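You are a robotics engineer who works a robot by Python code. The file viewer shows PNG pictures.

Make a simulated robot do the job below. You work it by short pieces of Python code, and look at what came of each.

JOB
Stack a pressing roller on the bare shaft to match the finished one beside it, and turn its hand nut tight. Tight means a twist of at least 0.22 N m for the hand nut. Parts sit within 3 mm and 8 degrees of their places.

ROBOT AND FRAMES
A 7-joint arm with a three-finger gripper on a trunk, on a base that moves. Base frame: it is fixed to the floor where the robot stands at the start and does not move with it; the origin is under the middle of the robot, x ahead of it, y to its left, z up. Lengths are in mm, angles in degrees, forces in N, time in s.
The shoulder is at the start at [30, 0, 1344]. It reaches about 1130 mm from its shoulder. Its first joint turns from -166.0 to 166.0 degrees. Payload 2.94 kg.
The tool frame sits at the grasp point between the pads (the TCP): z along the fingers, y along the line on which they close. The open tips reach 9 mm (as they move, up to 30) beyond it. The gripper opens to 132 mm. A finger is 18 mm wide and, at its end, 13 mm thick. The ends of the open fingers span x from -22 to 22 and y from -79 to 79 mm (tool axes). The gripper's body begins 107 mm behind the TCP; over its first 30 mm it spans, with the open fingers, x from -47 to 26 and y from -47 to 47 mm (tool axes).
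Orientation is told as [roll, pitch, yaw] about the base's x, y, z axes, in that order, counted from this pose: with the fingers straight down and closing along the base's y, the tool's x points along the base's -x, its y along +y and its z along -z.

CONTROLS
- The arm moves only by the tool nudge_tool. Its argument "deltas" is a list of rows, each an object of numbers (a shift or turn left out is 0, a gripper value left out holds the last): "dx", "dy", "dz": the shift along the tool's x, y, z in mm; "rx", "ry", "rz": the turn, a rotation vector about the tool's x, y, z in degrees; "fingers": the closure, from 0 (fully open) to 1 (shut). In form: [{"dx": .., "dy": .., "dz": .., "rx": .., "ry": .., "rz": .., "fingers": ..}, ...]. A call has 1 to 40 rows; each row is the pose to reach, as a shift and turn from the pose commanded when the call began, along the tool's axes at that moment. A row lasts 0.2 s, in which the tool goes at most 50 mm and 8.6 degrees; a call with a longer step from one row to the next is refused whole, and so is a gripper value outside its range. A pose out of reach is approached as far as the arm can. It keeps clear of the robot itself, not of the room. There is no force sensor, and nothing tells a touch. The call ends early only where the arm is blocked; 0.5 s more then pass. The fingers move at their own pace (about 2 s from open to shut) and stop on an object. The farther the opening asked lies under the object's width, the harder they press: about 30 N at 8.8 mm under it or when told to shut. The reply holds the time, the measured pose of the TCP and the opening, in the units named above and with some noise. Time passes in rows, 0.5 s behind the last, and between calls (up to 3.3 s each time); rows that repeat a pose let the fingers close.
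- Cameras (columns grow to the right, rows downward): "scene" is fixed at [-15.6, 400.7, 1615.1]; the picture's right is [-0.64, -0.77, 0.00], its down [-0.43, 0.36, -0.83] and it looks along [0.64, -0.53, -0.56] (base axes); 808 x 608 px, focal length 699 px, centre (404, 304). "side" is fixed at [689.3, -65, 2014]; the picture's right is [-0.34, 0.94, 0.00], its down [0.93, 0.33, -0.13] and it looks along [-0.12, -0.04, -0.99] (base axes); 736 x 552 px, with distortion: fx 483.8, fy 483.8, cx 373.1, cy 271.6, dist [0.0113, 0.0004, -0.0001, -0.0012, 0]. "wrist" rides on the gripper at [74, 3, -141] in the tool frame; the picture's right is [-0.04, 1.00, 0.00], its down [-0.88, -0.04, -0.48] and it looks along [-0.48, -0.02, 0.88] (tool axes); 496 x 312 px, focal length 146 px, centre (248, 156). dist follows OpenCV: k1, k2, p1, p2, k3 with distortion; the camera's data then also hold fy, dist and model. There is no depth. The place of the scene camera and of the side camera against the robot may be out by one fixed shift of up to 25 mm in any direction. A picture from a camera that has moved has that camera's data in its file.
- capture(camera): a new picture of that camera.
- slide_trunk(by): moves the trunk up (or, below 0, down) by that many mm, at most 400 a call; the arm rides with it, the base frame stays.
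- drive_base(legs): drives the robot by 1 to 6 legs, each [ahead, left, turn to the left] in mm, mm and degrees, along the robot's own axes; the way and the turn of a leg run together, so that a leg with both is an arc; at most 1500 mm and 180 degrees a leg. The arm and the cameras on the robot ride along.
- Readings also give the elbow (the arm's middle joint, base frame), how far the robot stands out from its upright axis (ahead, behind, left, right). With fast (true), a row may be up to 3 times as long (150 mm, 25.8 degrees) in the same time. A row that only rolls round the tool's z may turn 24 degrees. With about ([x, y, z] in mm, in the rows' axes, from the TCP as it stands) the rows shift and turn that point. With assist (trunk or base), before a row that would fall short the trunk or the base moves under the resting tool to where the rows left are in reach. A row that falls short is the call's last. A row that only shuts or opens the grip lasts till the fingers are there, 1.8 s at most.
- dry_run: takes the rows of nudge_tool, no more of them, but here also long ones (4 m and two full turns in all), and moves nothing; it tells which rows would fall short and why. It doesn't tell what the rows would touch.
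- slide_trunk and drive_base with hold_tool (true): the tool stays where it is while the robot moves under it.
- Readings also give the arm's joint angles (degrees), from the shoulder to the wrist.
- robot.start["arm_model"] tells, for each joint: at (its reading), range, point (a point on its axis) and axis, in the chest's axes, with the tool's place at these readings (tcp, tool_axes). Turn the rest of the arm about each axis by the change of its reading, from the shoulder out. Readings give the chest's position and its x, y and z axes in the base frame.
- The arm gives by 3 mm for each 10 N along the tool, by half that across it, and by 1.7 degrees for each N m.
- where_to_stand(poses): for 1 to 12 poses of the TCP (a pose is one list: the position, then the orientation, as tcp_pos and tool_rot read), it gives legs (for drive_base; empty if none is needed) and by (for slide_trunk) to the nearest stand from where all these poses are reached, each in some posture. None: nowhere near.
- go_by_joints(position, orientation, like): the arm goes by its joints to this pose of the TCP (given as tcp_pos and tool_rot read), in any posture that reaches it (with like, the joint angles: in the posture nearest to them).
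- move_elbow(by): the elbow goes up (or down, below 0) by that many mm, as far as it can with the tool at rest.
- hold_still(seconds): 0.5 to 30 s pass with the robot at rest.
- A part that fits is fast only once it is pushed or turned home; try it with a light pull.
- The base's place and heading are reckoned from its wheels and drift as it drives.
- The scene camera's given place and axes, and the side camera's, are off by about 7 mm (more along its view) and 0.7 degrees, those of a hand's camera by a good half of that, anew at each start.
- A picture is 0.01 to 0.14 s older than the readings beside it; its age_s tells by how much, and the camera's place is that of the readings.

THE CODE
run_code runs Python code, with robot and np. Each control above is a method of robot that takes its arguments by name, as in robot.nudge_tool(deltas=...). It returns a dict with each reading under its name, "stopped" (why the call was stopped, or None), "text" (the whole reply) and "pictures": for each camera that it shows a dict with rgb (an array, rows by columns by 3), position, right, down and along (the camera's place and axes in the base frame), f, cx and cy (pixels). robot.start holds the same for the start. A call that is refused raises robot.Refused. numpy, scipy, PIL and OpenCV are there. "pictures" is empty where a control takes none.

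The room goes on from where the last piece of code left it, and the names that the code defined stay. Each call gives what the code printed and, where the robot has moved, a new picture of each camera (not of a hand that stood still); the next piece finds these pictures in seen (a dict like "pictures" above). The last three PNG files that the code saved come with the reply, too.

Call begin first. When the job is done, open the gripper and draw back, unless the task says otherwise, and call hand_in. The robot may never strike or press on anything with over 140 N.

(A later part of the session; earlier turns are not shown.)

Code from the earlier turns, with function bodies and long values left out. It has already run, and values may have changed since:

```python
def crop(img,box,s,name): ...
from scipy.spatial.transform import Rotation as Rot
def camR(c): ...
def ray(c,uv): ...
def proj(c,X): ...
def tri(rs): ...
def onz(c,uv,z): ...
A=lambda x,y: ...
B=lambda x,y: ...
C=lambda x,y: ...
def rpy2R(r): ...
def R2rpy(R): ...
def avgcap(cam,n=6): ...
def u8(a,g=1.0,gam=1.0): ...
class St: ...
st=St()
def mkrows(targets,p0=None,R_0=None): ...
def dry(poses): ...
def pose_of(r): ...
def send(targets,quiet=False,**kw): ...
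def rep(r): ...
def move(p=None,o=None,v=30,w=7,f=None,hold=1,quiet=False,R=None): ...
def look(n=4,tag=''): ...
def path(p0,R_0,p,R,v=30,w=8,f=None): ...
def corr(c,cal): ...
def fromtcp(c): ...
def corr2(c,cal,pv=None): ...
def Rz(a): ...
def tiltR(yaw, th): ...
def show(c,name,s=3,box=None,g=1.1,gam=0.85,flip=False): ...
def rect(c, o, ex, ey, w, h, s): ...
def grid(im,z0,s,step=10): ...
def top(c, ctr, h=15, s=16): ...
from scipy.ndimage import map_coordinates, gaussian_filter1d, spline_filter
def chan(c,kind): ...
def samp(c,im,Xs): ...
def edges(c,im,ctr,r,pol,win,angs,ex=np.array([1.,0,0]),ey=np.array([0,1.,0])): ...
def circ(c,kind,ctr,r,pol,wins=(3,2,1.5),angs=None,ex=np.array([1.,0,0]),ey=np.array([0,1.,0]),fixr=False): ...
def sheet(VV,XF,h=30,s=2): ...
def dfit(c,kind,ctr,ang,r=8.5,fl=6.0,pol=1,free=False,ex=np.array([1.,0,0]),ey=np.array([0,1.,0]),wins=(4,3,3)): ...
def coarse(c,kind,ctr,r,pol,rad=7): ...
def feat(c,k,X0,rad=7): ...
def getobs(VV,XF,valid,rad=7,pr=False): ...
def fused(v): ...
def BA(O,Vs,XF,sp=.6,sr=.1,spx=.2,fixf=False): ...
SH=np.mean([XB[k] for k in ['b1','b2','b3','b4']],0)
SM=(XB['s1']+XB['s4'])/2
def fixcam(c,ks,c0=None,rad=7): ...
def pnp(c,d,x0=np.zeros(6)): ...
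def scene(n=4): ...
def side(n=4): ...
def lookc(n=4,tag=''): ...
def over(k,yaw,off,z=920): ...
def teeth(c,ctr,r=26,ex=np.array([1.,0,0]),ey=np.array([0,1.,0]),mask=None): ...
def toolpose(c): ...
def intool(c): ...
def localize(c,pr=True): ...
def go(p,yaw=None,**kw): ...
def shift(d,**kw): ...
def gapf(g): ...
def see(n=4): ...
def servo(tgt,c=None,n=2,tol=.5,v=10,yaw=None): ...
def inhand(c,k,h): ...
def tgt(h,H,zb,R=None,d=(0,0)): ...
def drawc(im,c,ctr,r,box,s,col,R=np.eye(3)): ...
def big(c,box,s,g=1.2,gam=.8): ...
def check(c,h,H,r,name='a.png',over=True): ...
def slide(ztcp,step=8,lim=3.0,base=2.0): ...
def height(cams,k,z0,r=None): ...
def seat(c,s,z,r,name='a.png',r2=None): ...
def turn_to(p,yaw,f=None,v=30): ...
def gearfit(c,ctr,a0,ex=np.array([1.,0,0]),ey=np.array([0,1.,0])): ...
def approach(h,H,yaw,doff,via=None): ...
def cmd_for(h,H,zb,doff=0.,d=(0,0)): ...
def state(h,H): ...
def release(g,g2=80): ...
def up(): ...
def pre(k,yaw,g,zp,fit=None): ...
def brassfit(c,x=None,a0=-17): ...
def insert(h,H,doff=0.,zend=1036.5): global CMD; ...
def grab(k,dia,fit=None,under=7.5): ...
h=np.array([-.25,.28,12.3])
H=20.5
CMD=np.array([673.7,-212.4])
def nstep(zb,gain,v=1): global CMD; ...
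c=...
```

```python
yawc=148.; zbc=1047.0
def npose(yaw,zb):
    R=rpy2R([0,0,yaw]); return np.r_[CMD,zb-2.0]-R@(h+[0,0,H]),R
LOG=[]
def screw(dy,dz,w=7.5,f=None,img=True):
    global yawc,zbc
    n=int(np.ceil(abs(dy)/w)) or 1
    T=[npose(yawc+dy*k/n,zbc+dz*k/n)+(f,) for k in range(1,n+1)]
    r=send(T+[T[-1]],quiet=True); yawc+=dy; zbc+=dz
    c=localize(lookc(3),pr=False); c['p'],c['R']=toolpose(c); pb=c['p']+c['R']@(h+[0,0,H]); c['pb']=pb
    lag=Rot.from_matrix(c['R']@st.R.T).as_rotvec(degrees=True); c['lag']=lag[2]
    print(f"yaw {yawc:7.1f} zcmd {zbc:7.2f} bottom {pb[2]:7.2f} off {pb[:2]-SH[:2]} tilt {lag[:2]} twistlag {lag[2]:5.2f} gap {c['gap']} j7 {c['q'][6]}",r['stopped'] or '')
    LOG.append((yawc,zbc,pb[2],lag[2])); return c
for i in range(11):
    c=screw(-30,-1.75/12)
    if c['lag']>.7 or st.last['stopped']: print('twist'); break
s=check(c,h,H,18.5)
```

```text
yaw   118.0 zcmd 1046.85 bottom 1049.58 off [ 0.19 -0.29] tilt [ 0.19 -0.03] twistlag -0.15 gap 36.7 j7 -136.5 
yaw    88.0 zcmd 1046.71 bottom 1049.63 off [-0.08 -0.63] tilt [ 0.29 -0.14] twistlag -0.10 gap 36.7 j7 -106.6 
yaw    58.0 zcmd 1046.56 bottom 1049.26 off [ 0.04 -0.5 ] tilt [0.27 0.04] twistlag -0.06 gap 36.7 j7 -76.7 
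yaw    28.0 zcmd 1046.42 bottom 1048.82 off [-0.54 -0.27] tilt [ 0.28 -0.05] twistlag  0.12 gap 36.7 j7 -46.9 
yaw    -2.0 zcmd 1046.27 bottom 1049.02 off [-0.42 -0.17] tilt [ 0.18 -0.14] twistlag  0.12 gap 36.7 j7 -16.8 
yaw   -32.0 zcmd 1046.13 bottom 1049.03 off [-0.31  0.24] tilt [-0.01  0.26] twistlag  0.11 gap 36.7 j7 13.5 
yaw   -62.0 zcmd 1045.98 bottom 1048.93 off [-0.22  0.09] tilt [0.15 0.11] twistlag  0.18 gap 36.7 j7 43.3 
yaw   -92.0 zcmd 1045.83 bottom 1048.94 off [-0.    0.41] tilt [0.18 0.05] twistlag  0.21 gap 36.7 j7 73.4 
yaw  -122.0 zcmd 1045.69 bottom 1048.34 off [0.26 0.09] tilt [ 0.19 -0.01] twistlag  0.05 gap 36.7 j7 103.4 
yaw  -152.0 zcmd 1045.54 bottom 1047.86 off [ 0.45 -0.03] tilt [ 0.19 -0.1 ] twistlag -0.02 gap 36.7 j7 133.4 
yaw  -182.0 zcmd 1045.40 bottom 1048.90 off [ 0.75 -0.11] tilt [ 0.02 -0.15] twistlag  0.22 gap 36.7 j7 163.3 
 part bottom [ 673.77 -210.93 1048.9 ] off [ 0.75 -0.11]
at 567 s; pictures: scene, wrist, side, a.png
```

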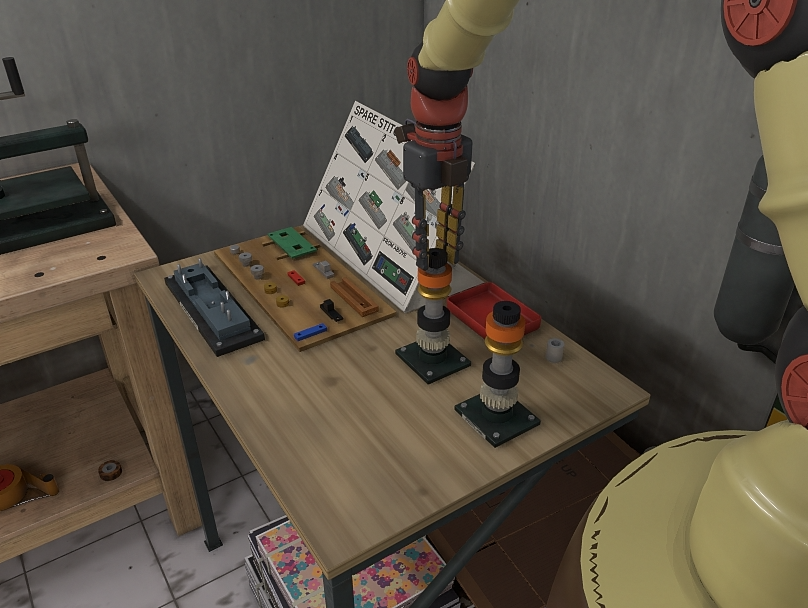

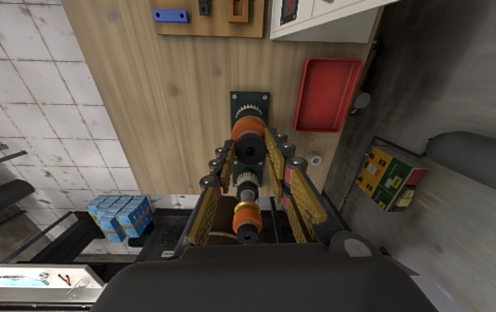

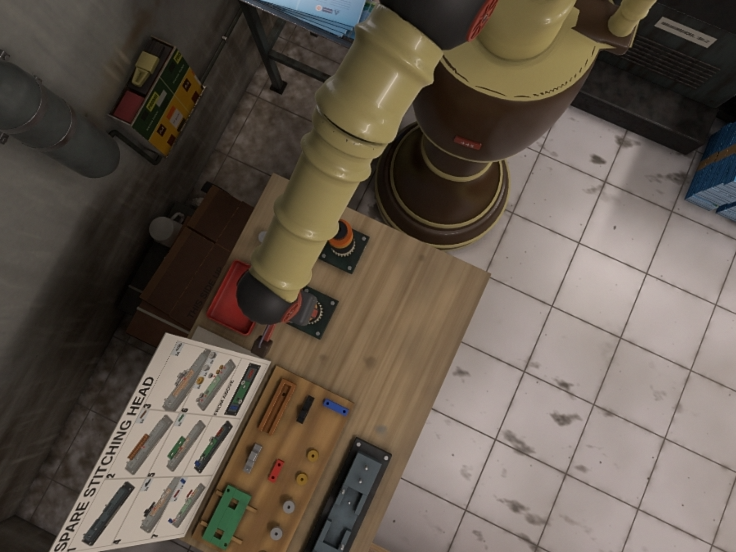

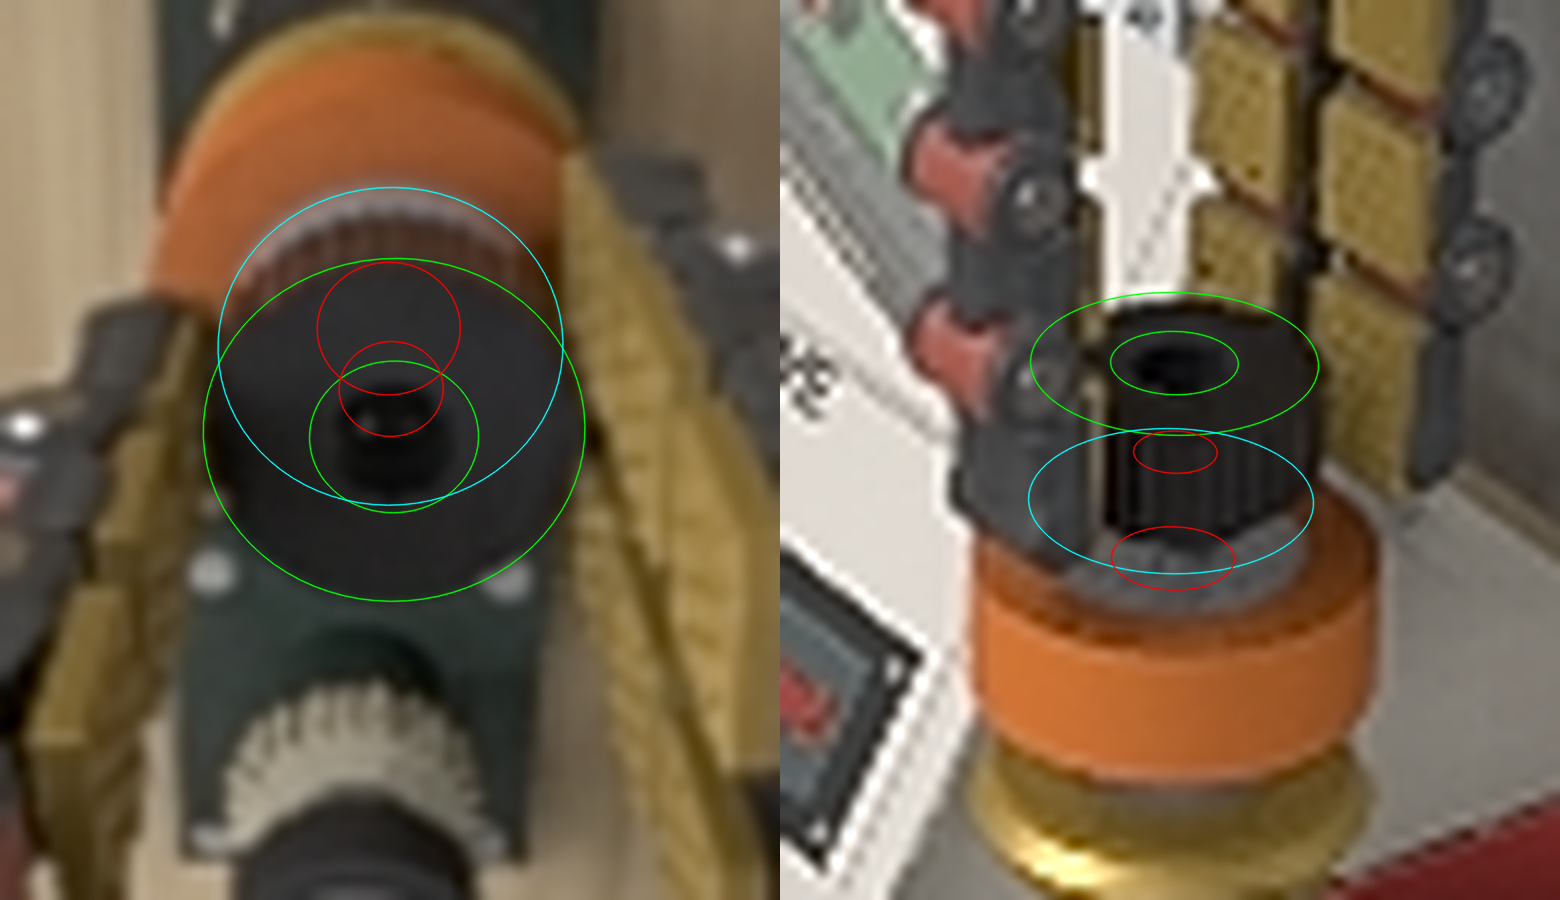

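```python
c=screw(0,1051.5-zbc); c=screw(0,1048.3-zbc)
def rewind(y=148.,g=60):
    global yawc
    move(f=gapf(g),hold=2,quiet=True)
    dy=y-yawc; n=int(np.ceil(abs(dy)/8.3))
    T=[npose(yawc+dy*k/n,zbc) for k in range(1,n+1)]; r=send(T+[T[-1]],quiet=True); yawc=y
    c=see(); return c
def nuttop(c,s):
    # nut height from the scene picture: hole centre ray against the shaft axis
    best=None
    o=circ(s,'L',coarse(s,'L',np.array([SH[0],SH[1],zbc+H]),5.6,1,3),5.6,1,wins=(2,1.5))
    oo,d=ray(s,proj(s,o[0])[0]); t=np.dot(SH[:2]-oo[:2],d[:2])/np.dot(d[:2],d[:2]); return (oo+t*d)[2]
c=rewind(); s=scene(6); print('nut top',nuttop(c,s)); s=check(c,h,H,18.5)
```

```text
yaw  -182.0 zcmd 1051.50 bottom 1048.96 off [ 0.92 -0.1 ] tilt [ 0.02 -0.12] twistlag  0.31 gap 36.7 j7 163.3 
yaw  -182.0 zcmd 1048.30 bottom 1048.64 off [ 0.75 -0.16] tilt [ 0.   -0.26] twistlag  0.34 gap 36.7 j7 163.3 
 loc ['b3', 's2', 'b2', 'b4'] [-0.01 -0.26 -0.24  0.05  0.01 -0.02] rms 0.05
 tool [ 673.15 -210.65 1083.05] [  0.22   0.12 147.98] vs cmd [-0.65  1.96  3.95] gap 60.1
nut top 1068.9285878832952
 part bottom [ 672.77 -210.9  1050.25] off [-0.24 -0.08]
at 580 s; pictures: scene, wrist, side, a.png
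```

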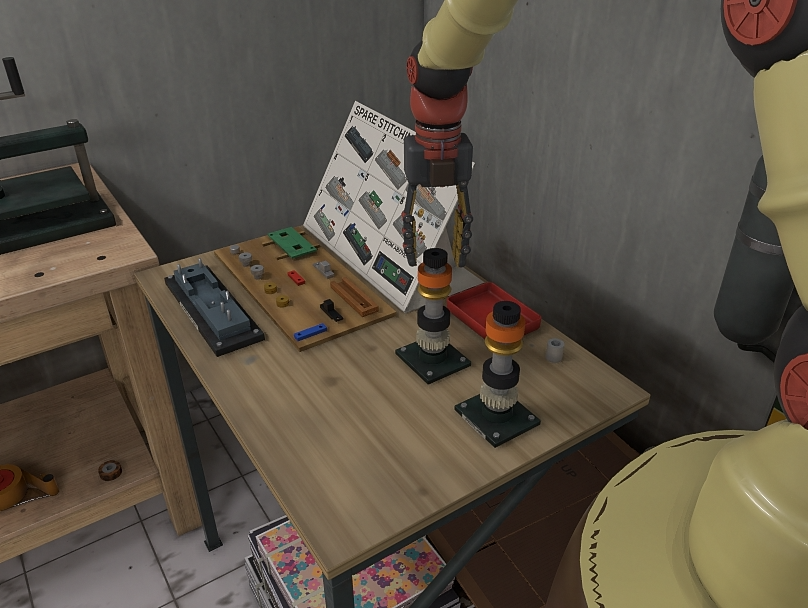

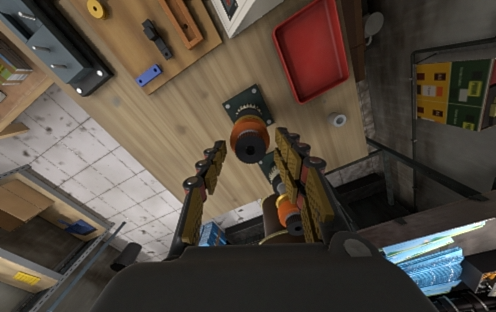

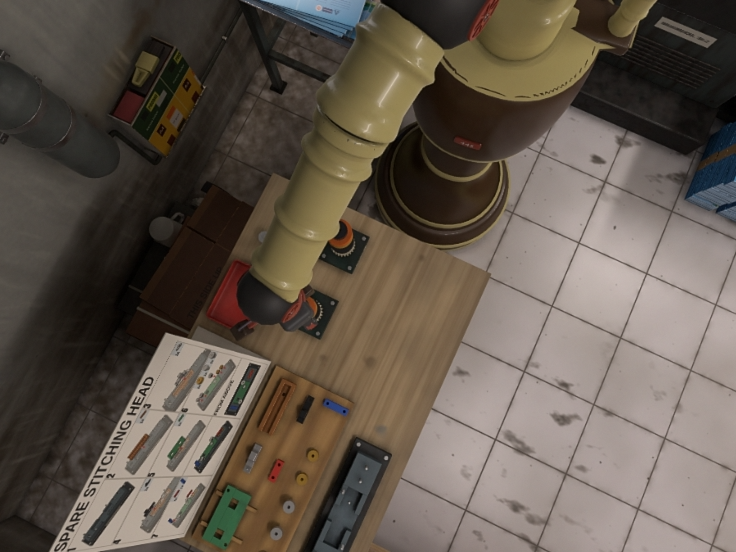

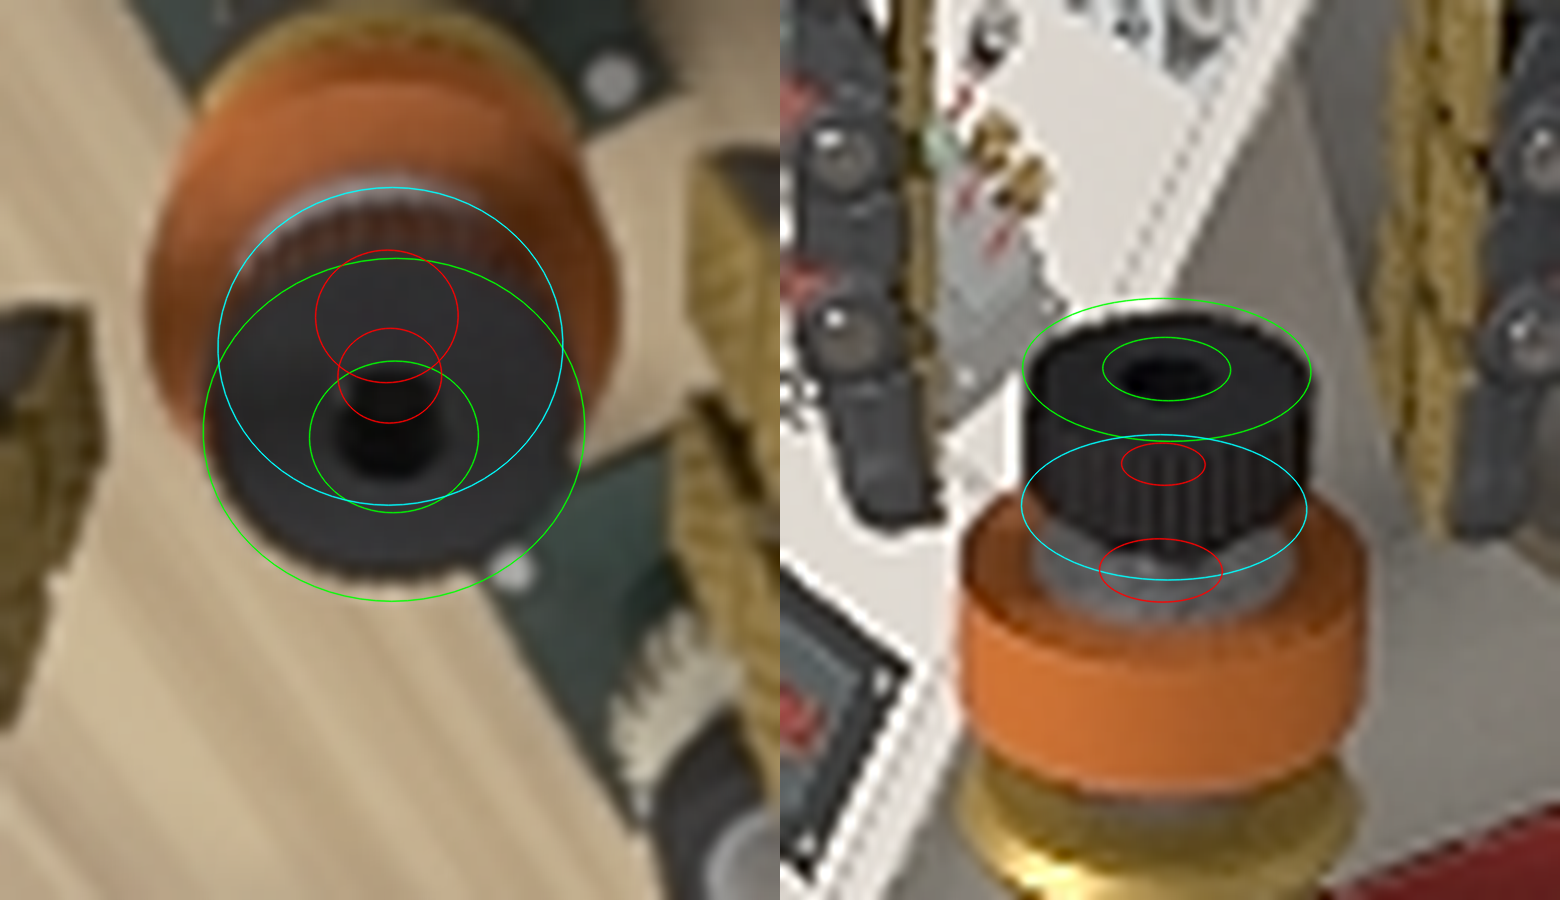

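```python
def regrip(zb,g=30.5):
    global zbc
    zbc=zb; p,R=npose(yawc,zbc); move(p,R=R,v=1,quiet=True); move(f=gapf(42),hold=1,quiet=True); move(f=gapf(g),hold=3)
def stroke(step=30,lim=.65,pitch=1.6):
    while yawc-step>=-183:
        c=screw(-step,-pitch*step/360)
        if c['lag']>lim or st.last['stopped']: print('twist'); return c,True
    return c,False
regrip(1047.3); c,tw=stroke()
if not tw:
    zbc+=.8; c=rewind(); s=scene(6); print('nut top',nuttop(c,s))
s=check(c,h,H,18.5,over=False)
```

```text
t 582.4 tcp [ 672.7 -211.2 1081.8] rot [0.3, 0.0, 148.0] gap 36.8 err [-1.09  1.41  3.7 ] [-0.25  0.16 -0.  ]
yaw   118.0 zcmd 1047.17 bottom 1048.71 off [-0.26  0.32] tilt [0.1  0.34] twistlag -0.01 gap 36.8 j7 -136.3 
yaw    88.0 zcmd 1047.03 bottom 1048.72 off [0.1  0.39] tilt [0.33 0.1 ] twistlag -0.19 gap 36.8 j7 -106.7 
yaw    58.0 zcmd 1046.90 bottom 1047.83 off [0.33 0.49] tilt [0.29 0.04] twistlag -0.01 gap 36.6 j7 -76.7 
yaw    28.0 zcmd 1046.77 bottom 1048.26 off [0.55 0.14] tilt [ 0.26 -0.13] twistlag  0.04 gap 36.6 j7 -46.9 
yaw    -2.0 zcmd 1046.63 bottom 1047.98 off [ 0.75 -0.03] tilt [ 0.13 -0.2 ] twistlag -0.16 gap 36.6 j7 -16.6 
yaw   -32.0 zcmd 1046.50 bottom 1047.65 off [ 0.68 -0.48] tilt [-0.02 -0.21] twistlag  0.05 gap 36.6 j7 13.3 
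yaw   -62.0 zcmd 1046.37 bottom 1047.38 off [ 0.3  -0.74] tilt [-0.08 -0.42] twistlag -0.14 gap 36.6 j7 43.7 
yaw   -92.0 zcmd 1046.23 bottom 1047.35 off [-0.14 -0.99] tilt [ 0.04 -0.22] twistlag  0.13 gap 36.6 j7 73.3 
yaw  -122.0 zcmd 1046.10 bottom 1047.51 off [-0.01 -0.77] tilt [ 0.02 -0.17] twistlag -0.03 gap 36.6 j7 103.6 
yaw  -152.0 zcmd 1045.97 bottom 1046.88 off [-0.64 -0.54] tilt [-0.1  -0.19] twistlag -0.14 gap 36.6 j7 133.9 
yaw  -182.0 zcmd 1045.83 bottom 1046.87 off [-0.36 -0.07] tilt [-0.12  0.04] twistlag  0.05 gap 36.6 j7 163.8 
 loc ['b3', 'b2', 'b4'] [-0.53 -0.6  -0.29  0.12 -0.09  0.  ] rms 0.04
 tool [ 673.2  -211.01 1080.37] [ -0.01   0.12 147.95] vs cmd [-0.59  1.6   2.94] gap 59.8
nut top 1067.2784114885717
 part bottom [ 672.9  -211.14 1047.57] off [-0.11 -0.32]
at 611 s; pictures: scene, wrist, side, a.png
```

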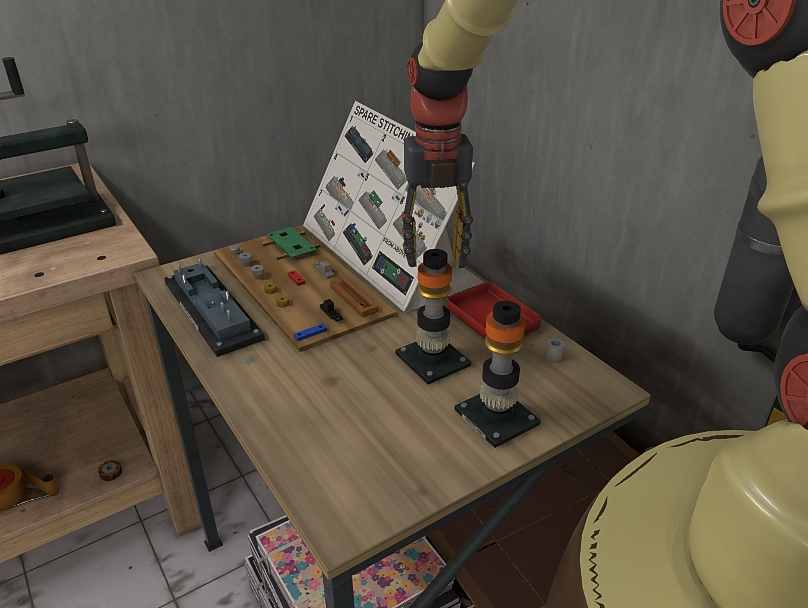

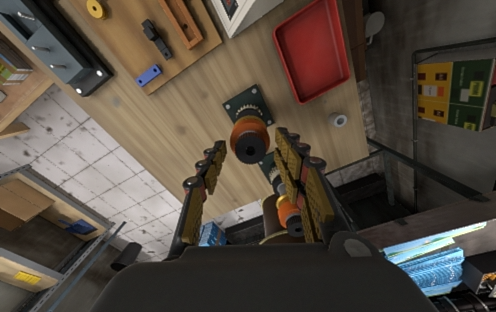

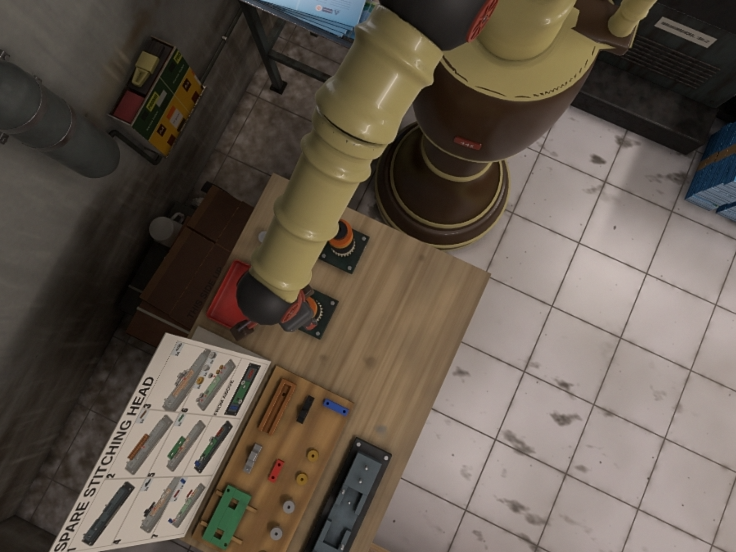

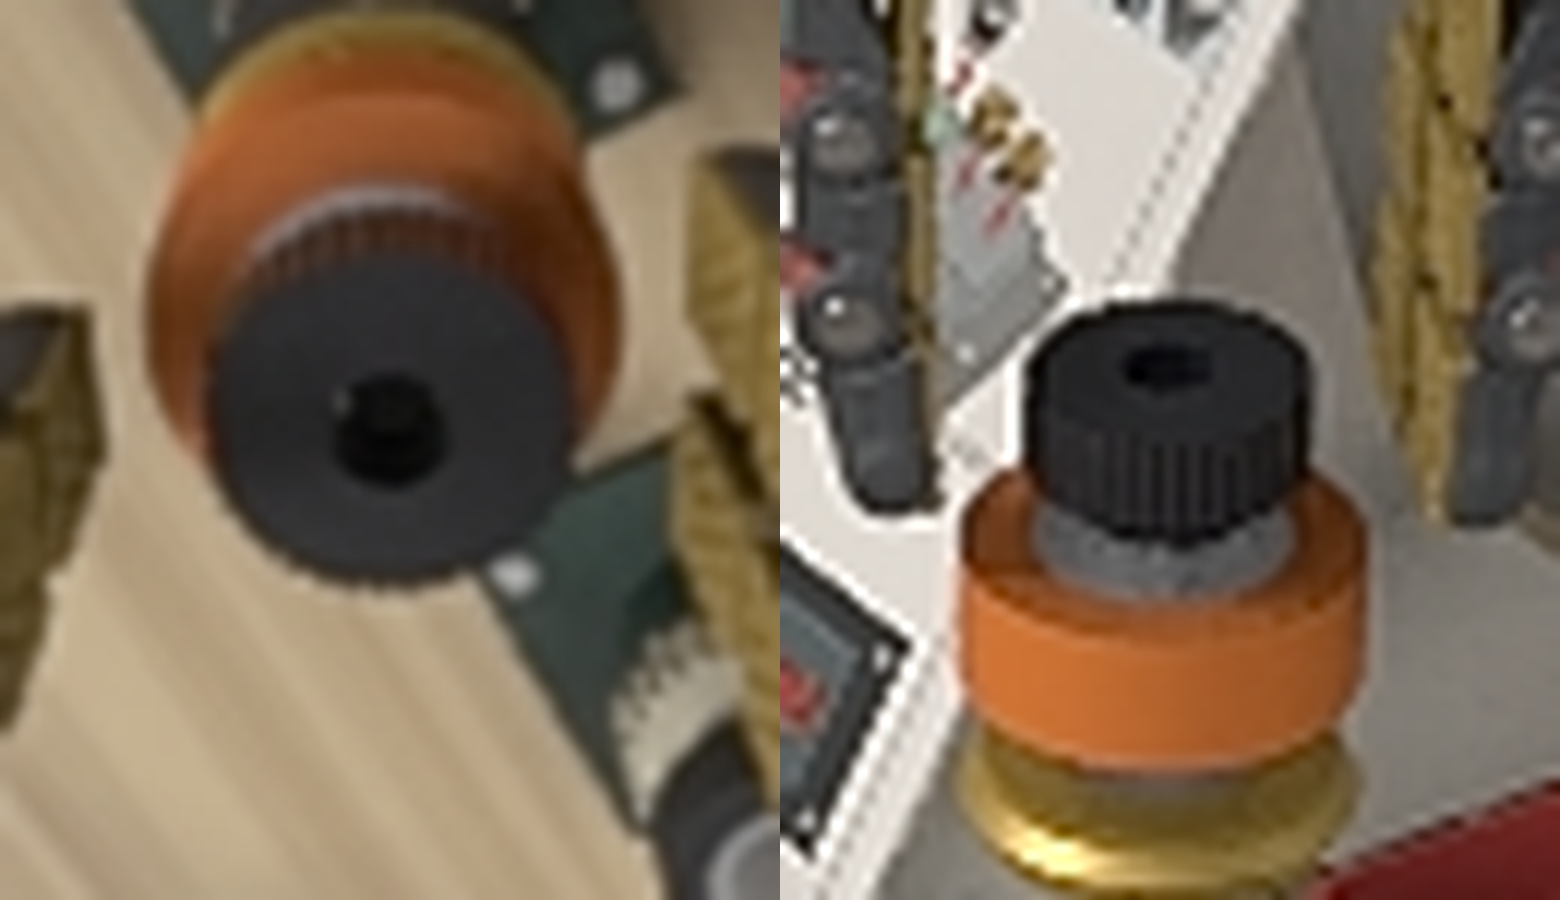

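```python
regrip(1046.0); c,tw=stroke(pitch=1.75)
if not tw:
    zbc+=.6; c=rewind(); s=scene(6); print('nut top',nuttop(c,s))
s=check(c,h,H,18.5,over=False)
o=circ(s,'L',coarse(s,'L',np.array([SM[0],SM[1],1063.5]),5.6,1,3),5.6,1,wins=(2,1.5)); oo,d=ray(s,proj(s,o[0])[0]); t=np.dot(SM[:2]-oo[:2],d[:2])/np.dot(d[:2],d[:2]); print('sample nut top',(oo+t*d)[2])
```

```text
t 614.2 tcp [ 673.5 -212.3 1079.4] rot [-0.1, -0.1, 147.9] gap 36.3 err [-0.29  0.31  2.6 ] [ 0.14  0.03 -0.1 ]
yaw   118.0 zcmd 1045.85 bottom 1047.37 off [ 0.24 -0.88] tilt [ 0.29 -0.26] twistlag -0.05 gap 36.3 j7 -136.7 
yaw    88.0 zcmd 1045.71 bottom 1046.50 off [ 0.   -0.91] tilt [ 0.13 -0.11] twistlag -0.03 gap 36.3 j7 -106.5 
yaw    58.0 zcmd 1045.56 bottom 1046.42 off [-0.2  -0.63] tilt [ 0.06 -0.11] twistlag  0.01 gap 36.3 j7 -76.6 
yaw    28.0 zcmd 1045.42 bottom 1046.35 off [-0.5  -0.41] tilt [ 0.01 -0.12] twistlag  0.07 gap 36.3 j7 -46.5 
yaw    -2.0 zcmd 1045.27 bottom 1046.47 off [-0.38 -0.3 ] tilt [-0.03  0.03] twistlag  0.06 gap 36.3 j7 -16.5 
yaw   -32.0 zcmd 1045.13 bottom 1046.10 off [-0.21  0.1 ] tilt [-0.09  0.23] twistlag -0.02 gap 36.3 j7 13.7 
yaw   -62.0 zcmd 1044.98 bottom 1045.60 off [-0.11 -0.14] tilt [0.11 0.23] twistlag -0.14 gap 36.3 j7 43.6 
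yaw   -92.0 zcmd 1044.83 bottom 1046.15 off [0.29 0.1 ] tilt [0.34 0.13] twistlag  0.04 gap 36.3 j7 73.1 
yaw  -122.0 zcmd 1044.69 bottom 1045.98 off [0.36 0.14] tilt [ 0.06 -0.09] twistlag -0.10 gap 36.3 j7 103.6 
yaw  -152.0 zcmd 1044.54 bottom 1045.71 off [0.77 0.23] tilt [-0.09  0.06] twistlag -0.27 gap 36.3 j7 133.9 
yaw  -182.0 zcmd 1044.40 bottom 1045.40 off [ 0.62 -0.26] tilt [-0.04 -0.02] twistlag -0.08 gap 36.3 j7 163.8 
 loc ['b3', 'b2', 'b4'] [-0.15 -0.21 -0.1   0.03 -0.03  0.01] rms 0.06
 tool [ 673.96 -211.38 1079.89] [ -0.13  -0.14 147.75] vs cmd [0.16 1.22 4.1 ] gap 60.1
nut top 1065.8738612285015
 part bottom [ 673.57 -211.38 1047.09] off [ 0.55 -0.56]
sample nut top 1063.5387674759486
at 643 s; pictures: scene, wrist, side, a.png
```

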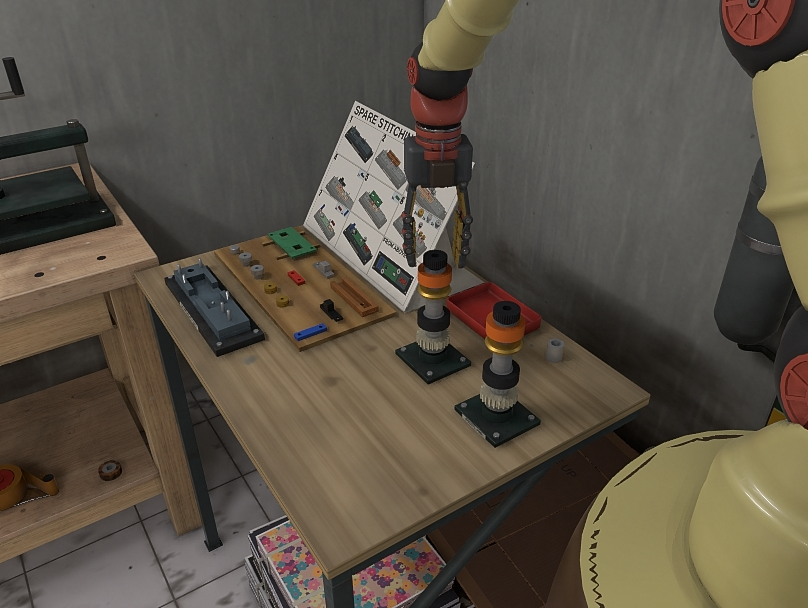

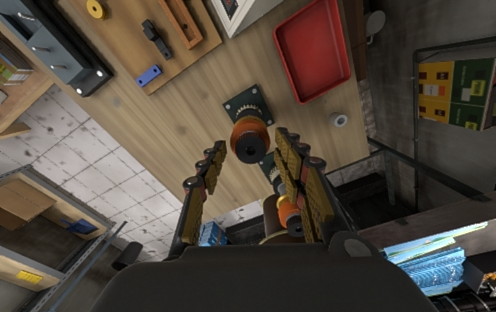

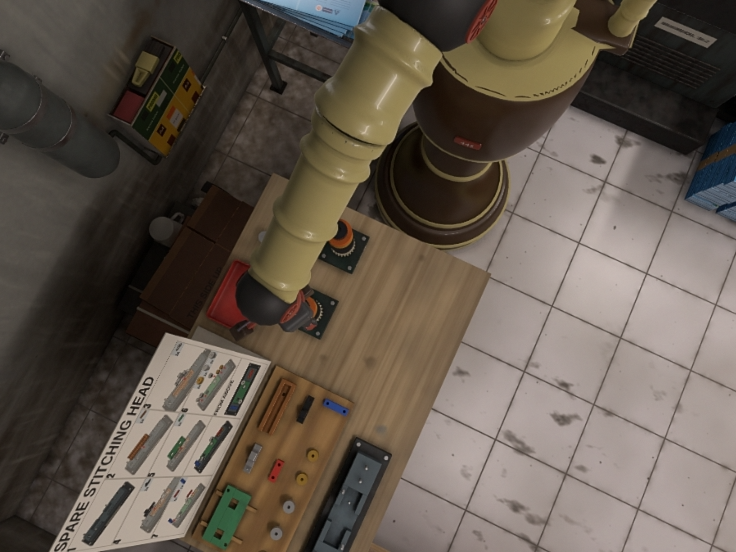

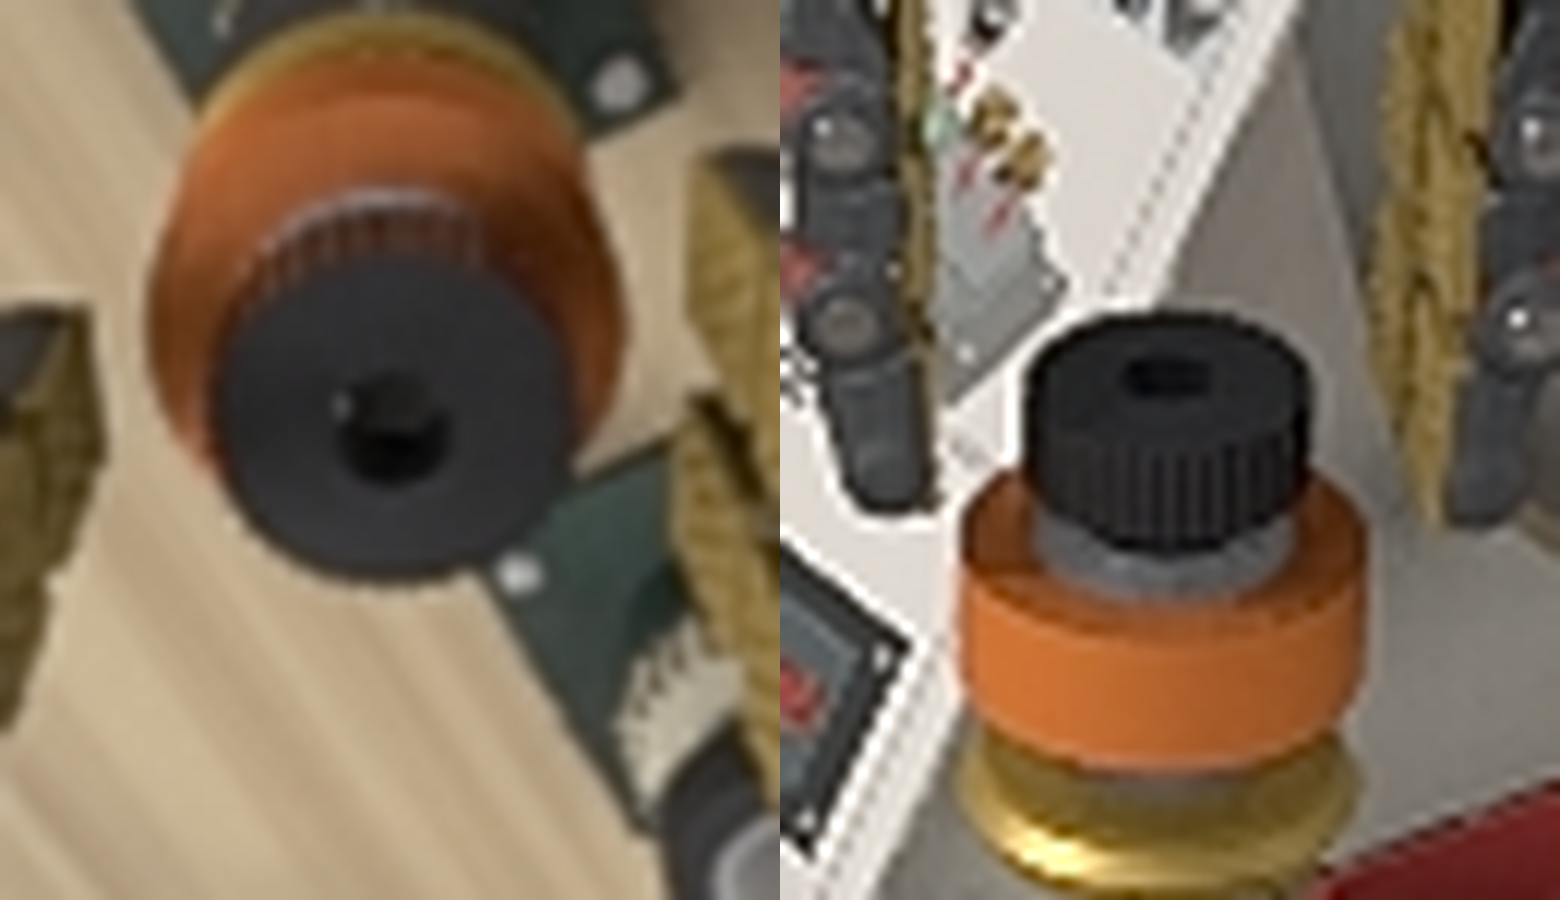

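```python
def knurl(c,Ns=(36,),ctr=None):
    ci=intool(c)
    if ctr is None:
        o=circ(ci,'L',np.array([-.3,.3,13.]),5.8,1,wins=(2,1.5),angs=np.radians(np.arange(60,300,5.))); ctr=o[0]
    a=np.radians(np.arange(-45,45.1,.5)); im=chan(ci,'L'); v=0
    for dz in (6,8,10,12,14): v=v+samp(ci,im,ctr+np.c_[18*np.cos(a),18*np.sin(a),dz+0*a])/5
    v=(v-gaussian_filter1d(v,10,mode='nearest'))*np.hanning(len(a))
    z=np.array([(v*np.exp(1j*N*a)).mean() for N in Ns]); return np.abs(z),np.degrees(np.angle(z))/np.array(Ns)
Ns=list(range(24,50,2)); print(Ns); print(knurl(c,Ns)[0])
NK=Ns[int(np.argmax(knurl(c,Ns)[0]))]; print(NK)
def stroke(step=30,lim=.65,pitch=1.75):
    while yawc-step>=-183:
        c=screw(-step,-pitch*step/360); k=knurl(c,(NK,)); print('      knurl',k[0],k[1])
        if c['lag']>lim or st.last['stopped']: print('twist'); return c,True
    return c,False
regrip(1044.6); c,tw=stroke(15,lim=.5)
if not tw:
    zbc+=.6; c=rewind(); s=scene(6); print('nut top',nuttop(c,s))
s=check(c,h,H,18.5,over=False)
```

```text
[24, 26, 28, 30, 32, 34, 36, 38, 40, 42, 44, 46, 48]
[0.16 0.32 0.55 0.68 0.6  0.42 0.42 0.47 0.4  0.26 0.15 0.08 0.04]
30
t 645.7 tcp [ 673.6 -210.8 1078.8] rot [0.0, -0.2, 147.9] gap 36.7 err [-0.19  1.81  3.4 ] [ 0.11  0.17 -0.1 ]
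yaw   133.0 zcmd 1044.53 bottom 1046.49 off [ 0.32 -0.26] tilt [ 0.11 -0.02] twistlag -0.03 gap 36.7 j7 -151.6 
      knurl [0.61] [4.39]
yaw   118.0 zcmd 1044.45 bottom 1046.45 off [ 0.03 -0.64] tilt [ 0.15 -0.1 ] twistlag -0.02 gap 36.7 j7 -136.5 
      knurl [0.44] [4.46]
yaw   103.0 zcmd 1044.38 bottom 1046.65 off [ 0.29 -0.36] tilt [0.08 0.01] twistlag  0.04 gap 36.7 j7 -121.4 
      knurl [0.4] [5.77]
yaw    88.0 zcmd 1044.31 bottom 1046.42 off [-0.08 -0.33] tilt [ 0.02 -0.1 ] twistlag -0.01 gap 36.7 j7 -106.5 
      knurl [0.34] [5.57]
yaw    73.0 zcmd 1044.24 bottom 1046.40 off [-0.14 -0.53] tilt [ 0.07 -0.12] twistlag  0.06 gap 36.7 j7 -91.5 
      knurl [0.41] [5.85]
yaw    58.0 zcmd 1044.16 bottom 1046.55 off [-0.16 -0.42] tilt [-0.02 -0.08] twistlag  0.00 gap 36.7 j7 -76.5 
      knurl [0.3] [-5.89]
yaw    43.0 zcmd 1044.09 bottom 1046.45 off [-0.04 -0.25] tilt [-0.03 -0.01] twistlag  0.03 gap 36.7 j7 -61.6 
      knurl [0.24] [-5.62]
yaw    28.0 zcmd 1044.02 bottom 1046.23 off [-0.2  -0.09] tilt [-0.04 -0.04] twistlag  0.06 gap 36.7 j7 -46.6 
      knurl [0.2] [5.24]
yaw    13.0 zcmd 1043.94 bottom 1045.90 off [-0.45 -0.2 ] tilt [ 0.02 -0.1 ] twistlag  0.00 gap 36.7 j7 -31.6 
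      knurl [0.37] [-3.92]
yaw    -2.0 zcmd 1043.87 bottom 1045.68 off [-0.27 -0.15] tilt [ 0.05 -0.11] twistlag -0.05 gap 36.7 j7 -16.5 
      knurl [0.35] [-2.7]
yaw   -17.0 zcmd 1043.80 bottom 1046.26 off [-0.16 -0.11] tilt [ 0.1  -0.08] twistlag -0.14 gap 36.7 j7 -1.4 
      knurl [0.3] [-3.17]
yaw   -32.0 zcmd 1043.72 bottom 1046.20 off [-0.31 -0.26] tilt [ 0.05 -0.12] twistlag -0.01 gap 36.7 j7 13.6 
      knurl [0.14] [5.57]
yaw   -47.0 zcmd 1043.65 bottom 1045.52 off [-0.    0.04] tilt [0.04 0.07] twistlag  0.04 gap 36.7 j7 28.5 
      knurl [0.26] [4.82]
yaw   -62.0 zcmd 1043.58 bottom 1046.02 off [-0.01  0.12] tilt [0.14 0.11] twistlag  0.07 gap 36.7 j7 43.3 
      knurl [0.23] [-5.99]
yaw   -77.0 zcmd 1043.51 bottom 1045.77 off [-0.03  0.18] tilt [0.16 0.01] twistlag -0.02 gap 37.0 j7 58.3 
      knurl [0.4] [-5.51]
yaw   -92.0 zcmd 1043.43 bottom 1045.77 off [0.14 0.23] tilt [ 0.15 -0.03] twistlag -0.03 gap 36.3 j7 73.4 
      knurl [0.44] [-5.37]
yaw  -107.0 zcmd 1043.36 bottom 1045.41 off [-0.24 -0.03] tilt [ 0.06 -0.1 ] twistlag -0.14 gap 36.3 j7 88.6 
      knurl [0.5] [5.65]
yaw  -122.0 zcmd 1043.29 bottom 1045.43 off [0.31 0.25] tilt [ 0.07 -0.1 ] twistlag  0.17 gap 36.3 j7 103.2 
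      knurl [0.53] [5.67]
yaw  -137.0 zcmd 1043.21 bottom 1045.28 off [0.4  0.15] tilt [-0.18  0.02] twistlag  0.12 gap 36.3 j7 118.7 
      knurl [0.52] [4.48]
yaw  -152.0 zcmd 1043.14 bottom 1044.75 off [ 0.45 -0.09] tilt [-0.06 -0.16] twistlag  0.07 gap 36.3 j7 133.5 
      knurl [0.55] [5.47]
yaw  -167.0 zcmd 1043.07 bottom 1045.09 off [ 0.19 -0.23] tilt [ 0.03 -0.07] twistlag -0.03 gap 36.3 j7 148.6 
      knurl [0.44] [4.62]
yaw  -182.0 zcmd 1043.00 bottom 1044.71 off [ 0.37 -0.17] tilt [ 0.   -0.04] twistlag  0.00 gap 36.3 j7 163.6 
      knurl [0.62] [4.4]
 loc ['b3', 's2', 'b2', 'b4'] [-0.22 -0.23  0.04  0.03 -0.05  0.02] rms 0.06
 tool [ 673.83 -210.85 1077.24] [ -0.05  -0.24 147.87] vs cmd [0.04 1.76 2.84] gap 60.4
nut top 1064.247480899337
 part bottom [ 673.37 -210.86 1044.44] off [ 0.36 -0.03]
at 683 s; pictures: scene, wrist, side, a.png
```

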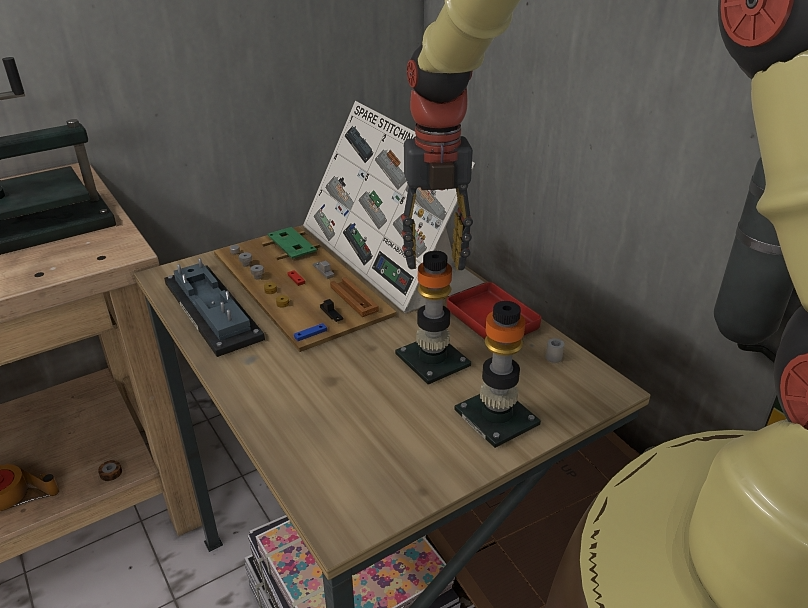

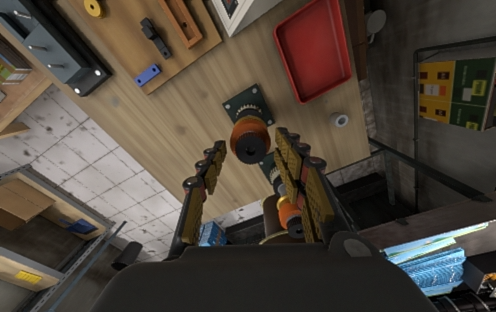

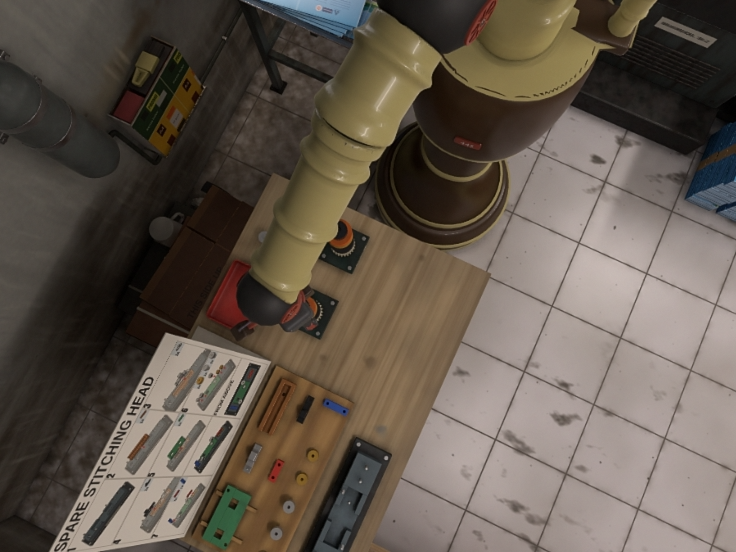

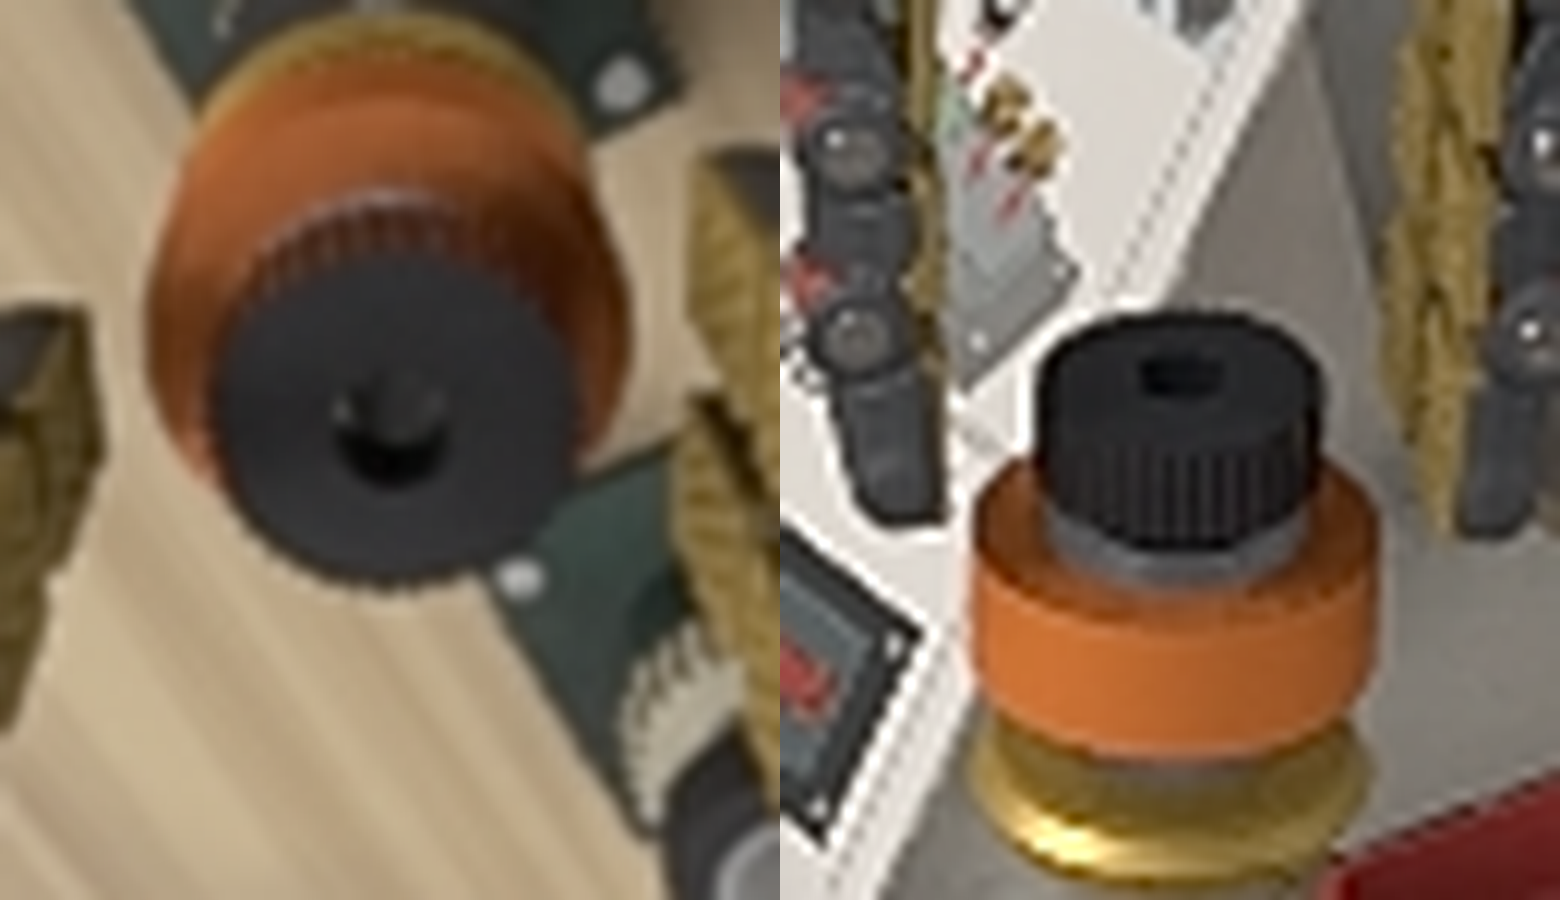

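```python
regrip(1043.8); c,tw=stroke(10,lim=.45)
s=check(c,h,H,18.5,over=False)
```

```text
t 686.3 tcp [ 673.6 -210.5 1076.8] rot [0.1, -0.1, 147.9] gap 36.4 err [-0.19  2.11  2.2 ] [-0.03  0.14 -0.1 ]
yaw   138.0 zcmd 1043.75 bottom 1044.71 off [-0.04  0.03] tilt [-0.02  0.27] twistlag -0.01 gap 36.4 j7 -156.3 
      knurl [0.43] [5.06]
yaw   128.0 zcmd 1043.70 bottom 1044.35 off [-0.25 -0.06] tilt [0.1  0.24] twistlag  0.26 gap 36.4 j7 -146.5 
      knurl [0.35] [4.51]
yaw   118.0 zcmd 1043.65 bottom 1044.18 off [-0.14  0.25] tilt [0.11 0.26] twistlag -0.13 gap 36.4 j7 -136.2 
      knurl [0.37] [4.78]
yaw   108.0 zcmd 1043.61 bottom 1043.91 off [0.07 0.27] tilt [0.11 0.29] twistlag -0.20 gap 36.4 j7 -126.1 
      knurl [0.47] [5.48]
yaw    98.0 zcmd 1043.56 bottom 1044.30 off [-0.17  0.24] tilt [0.1  0.23] twistlag -0.12 gap 36.4 j7 -116.3 
      knurl [0.41] [5.39]
yaw    88.0 zcmd 1043.51 bottom 1044.34 off [0.13 0.29] tilt [0.08 0.28] twistlag  0.14 gap 36.4 j7 -106.5 
      knurl [0.43] [5.3]
yaw    78.0 zcmd 1043.46 bottom 1044.42 off [0.24 0.41] tilt [-0.2   0.18] twistlag  0.10 gap 36.4 j7 -96.2 
      knurl [0.38] [5.27]
yaw    68.0 zcmd 1043.41 bottom 1044.27 off [0.15 0.16] tilt [-0.1   0.18] twistlag  0.21 gap 36.4 j7 -86.4 
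      knurl [0.37] [5.69]
yaw    58.0 zcmd 1043.36 bottom 1044.05 off [0.25 0.15] tilt [-0.08  0.16] twistlag -0.02 gap 36.4 j7 -76.2 
      knurl [0.3] [5.49]
yaw    48.0 zcmd 1043.31 bottom 1044.30 off [ 0.33 -0.02] tilt [-0.04  0.17] twistlag  0.31 gap 36.4 j7 -66.6 
      knurl [0.25] [5.73]
yaw    38.0 zcmd 1043.27 bottom 1043.87 off [0.58 0.49] tilt [-0.01  0.44] twistlag  0.51 gap 36.8 j7 -56.7 
      knurl [0.05] [-3.87]
twist
 part bottom [ 673.6  -210.34 1043.87] off [0.58 0.49]
at 700 s; pictures: scene, wrist, side, a.png
```

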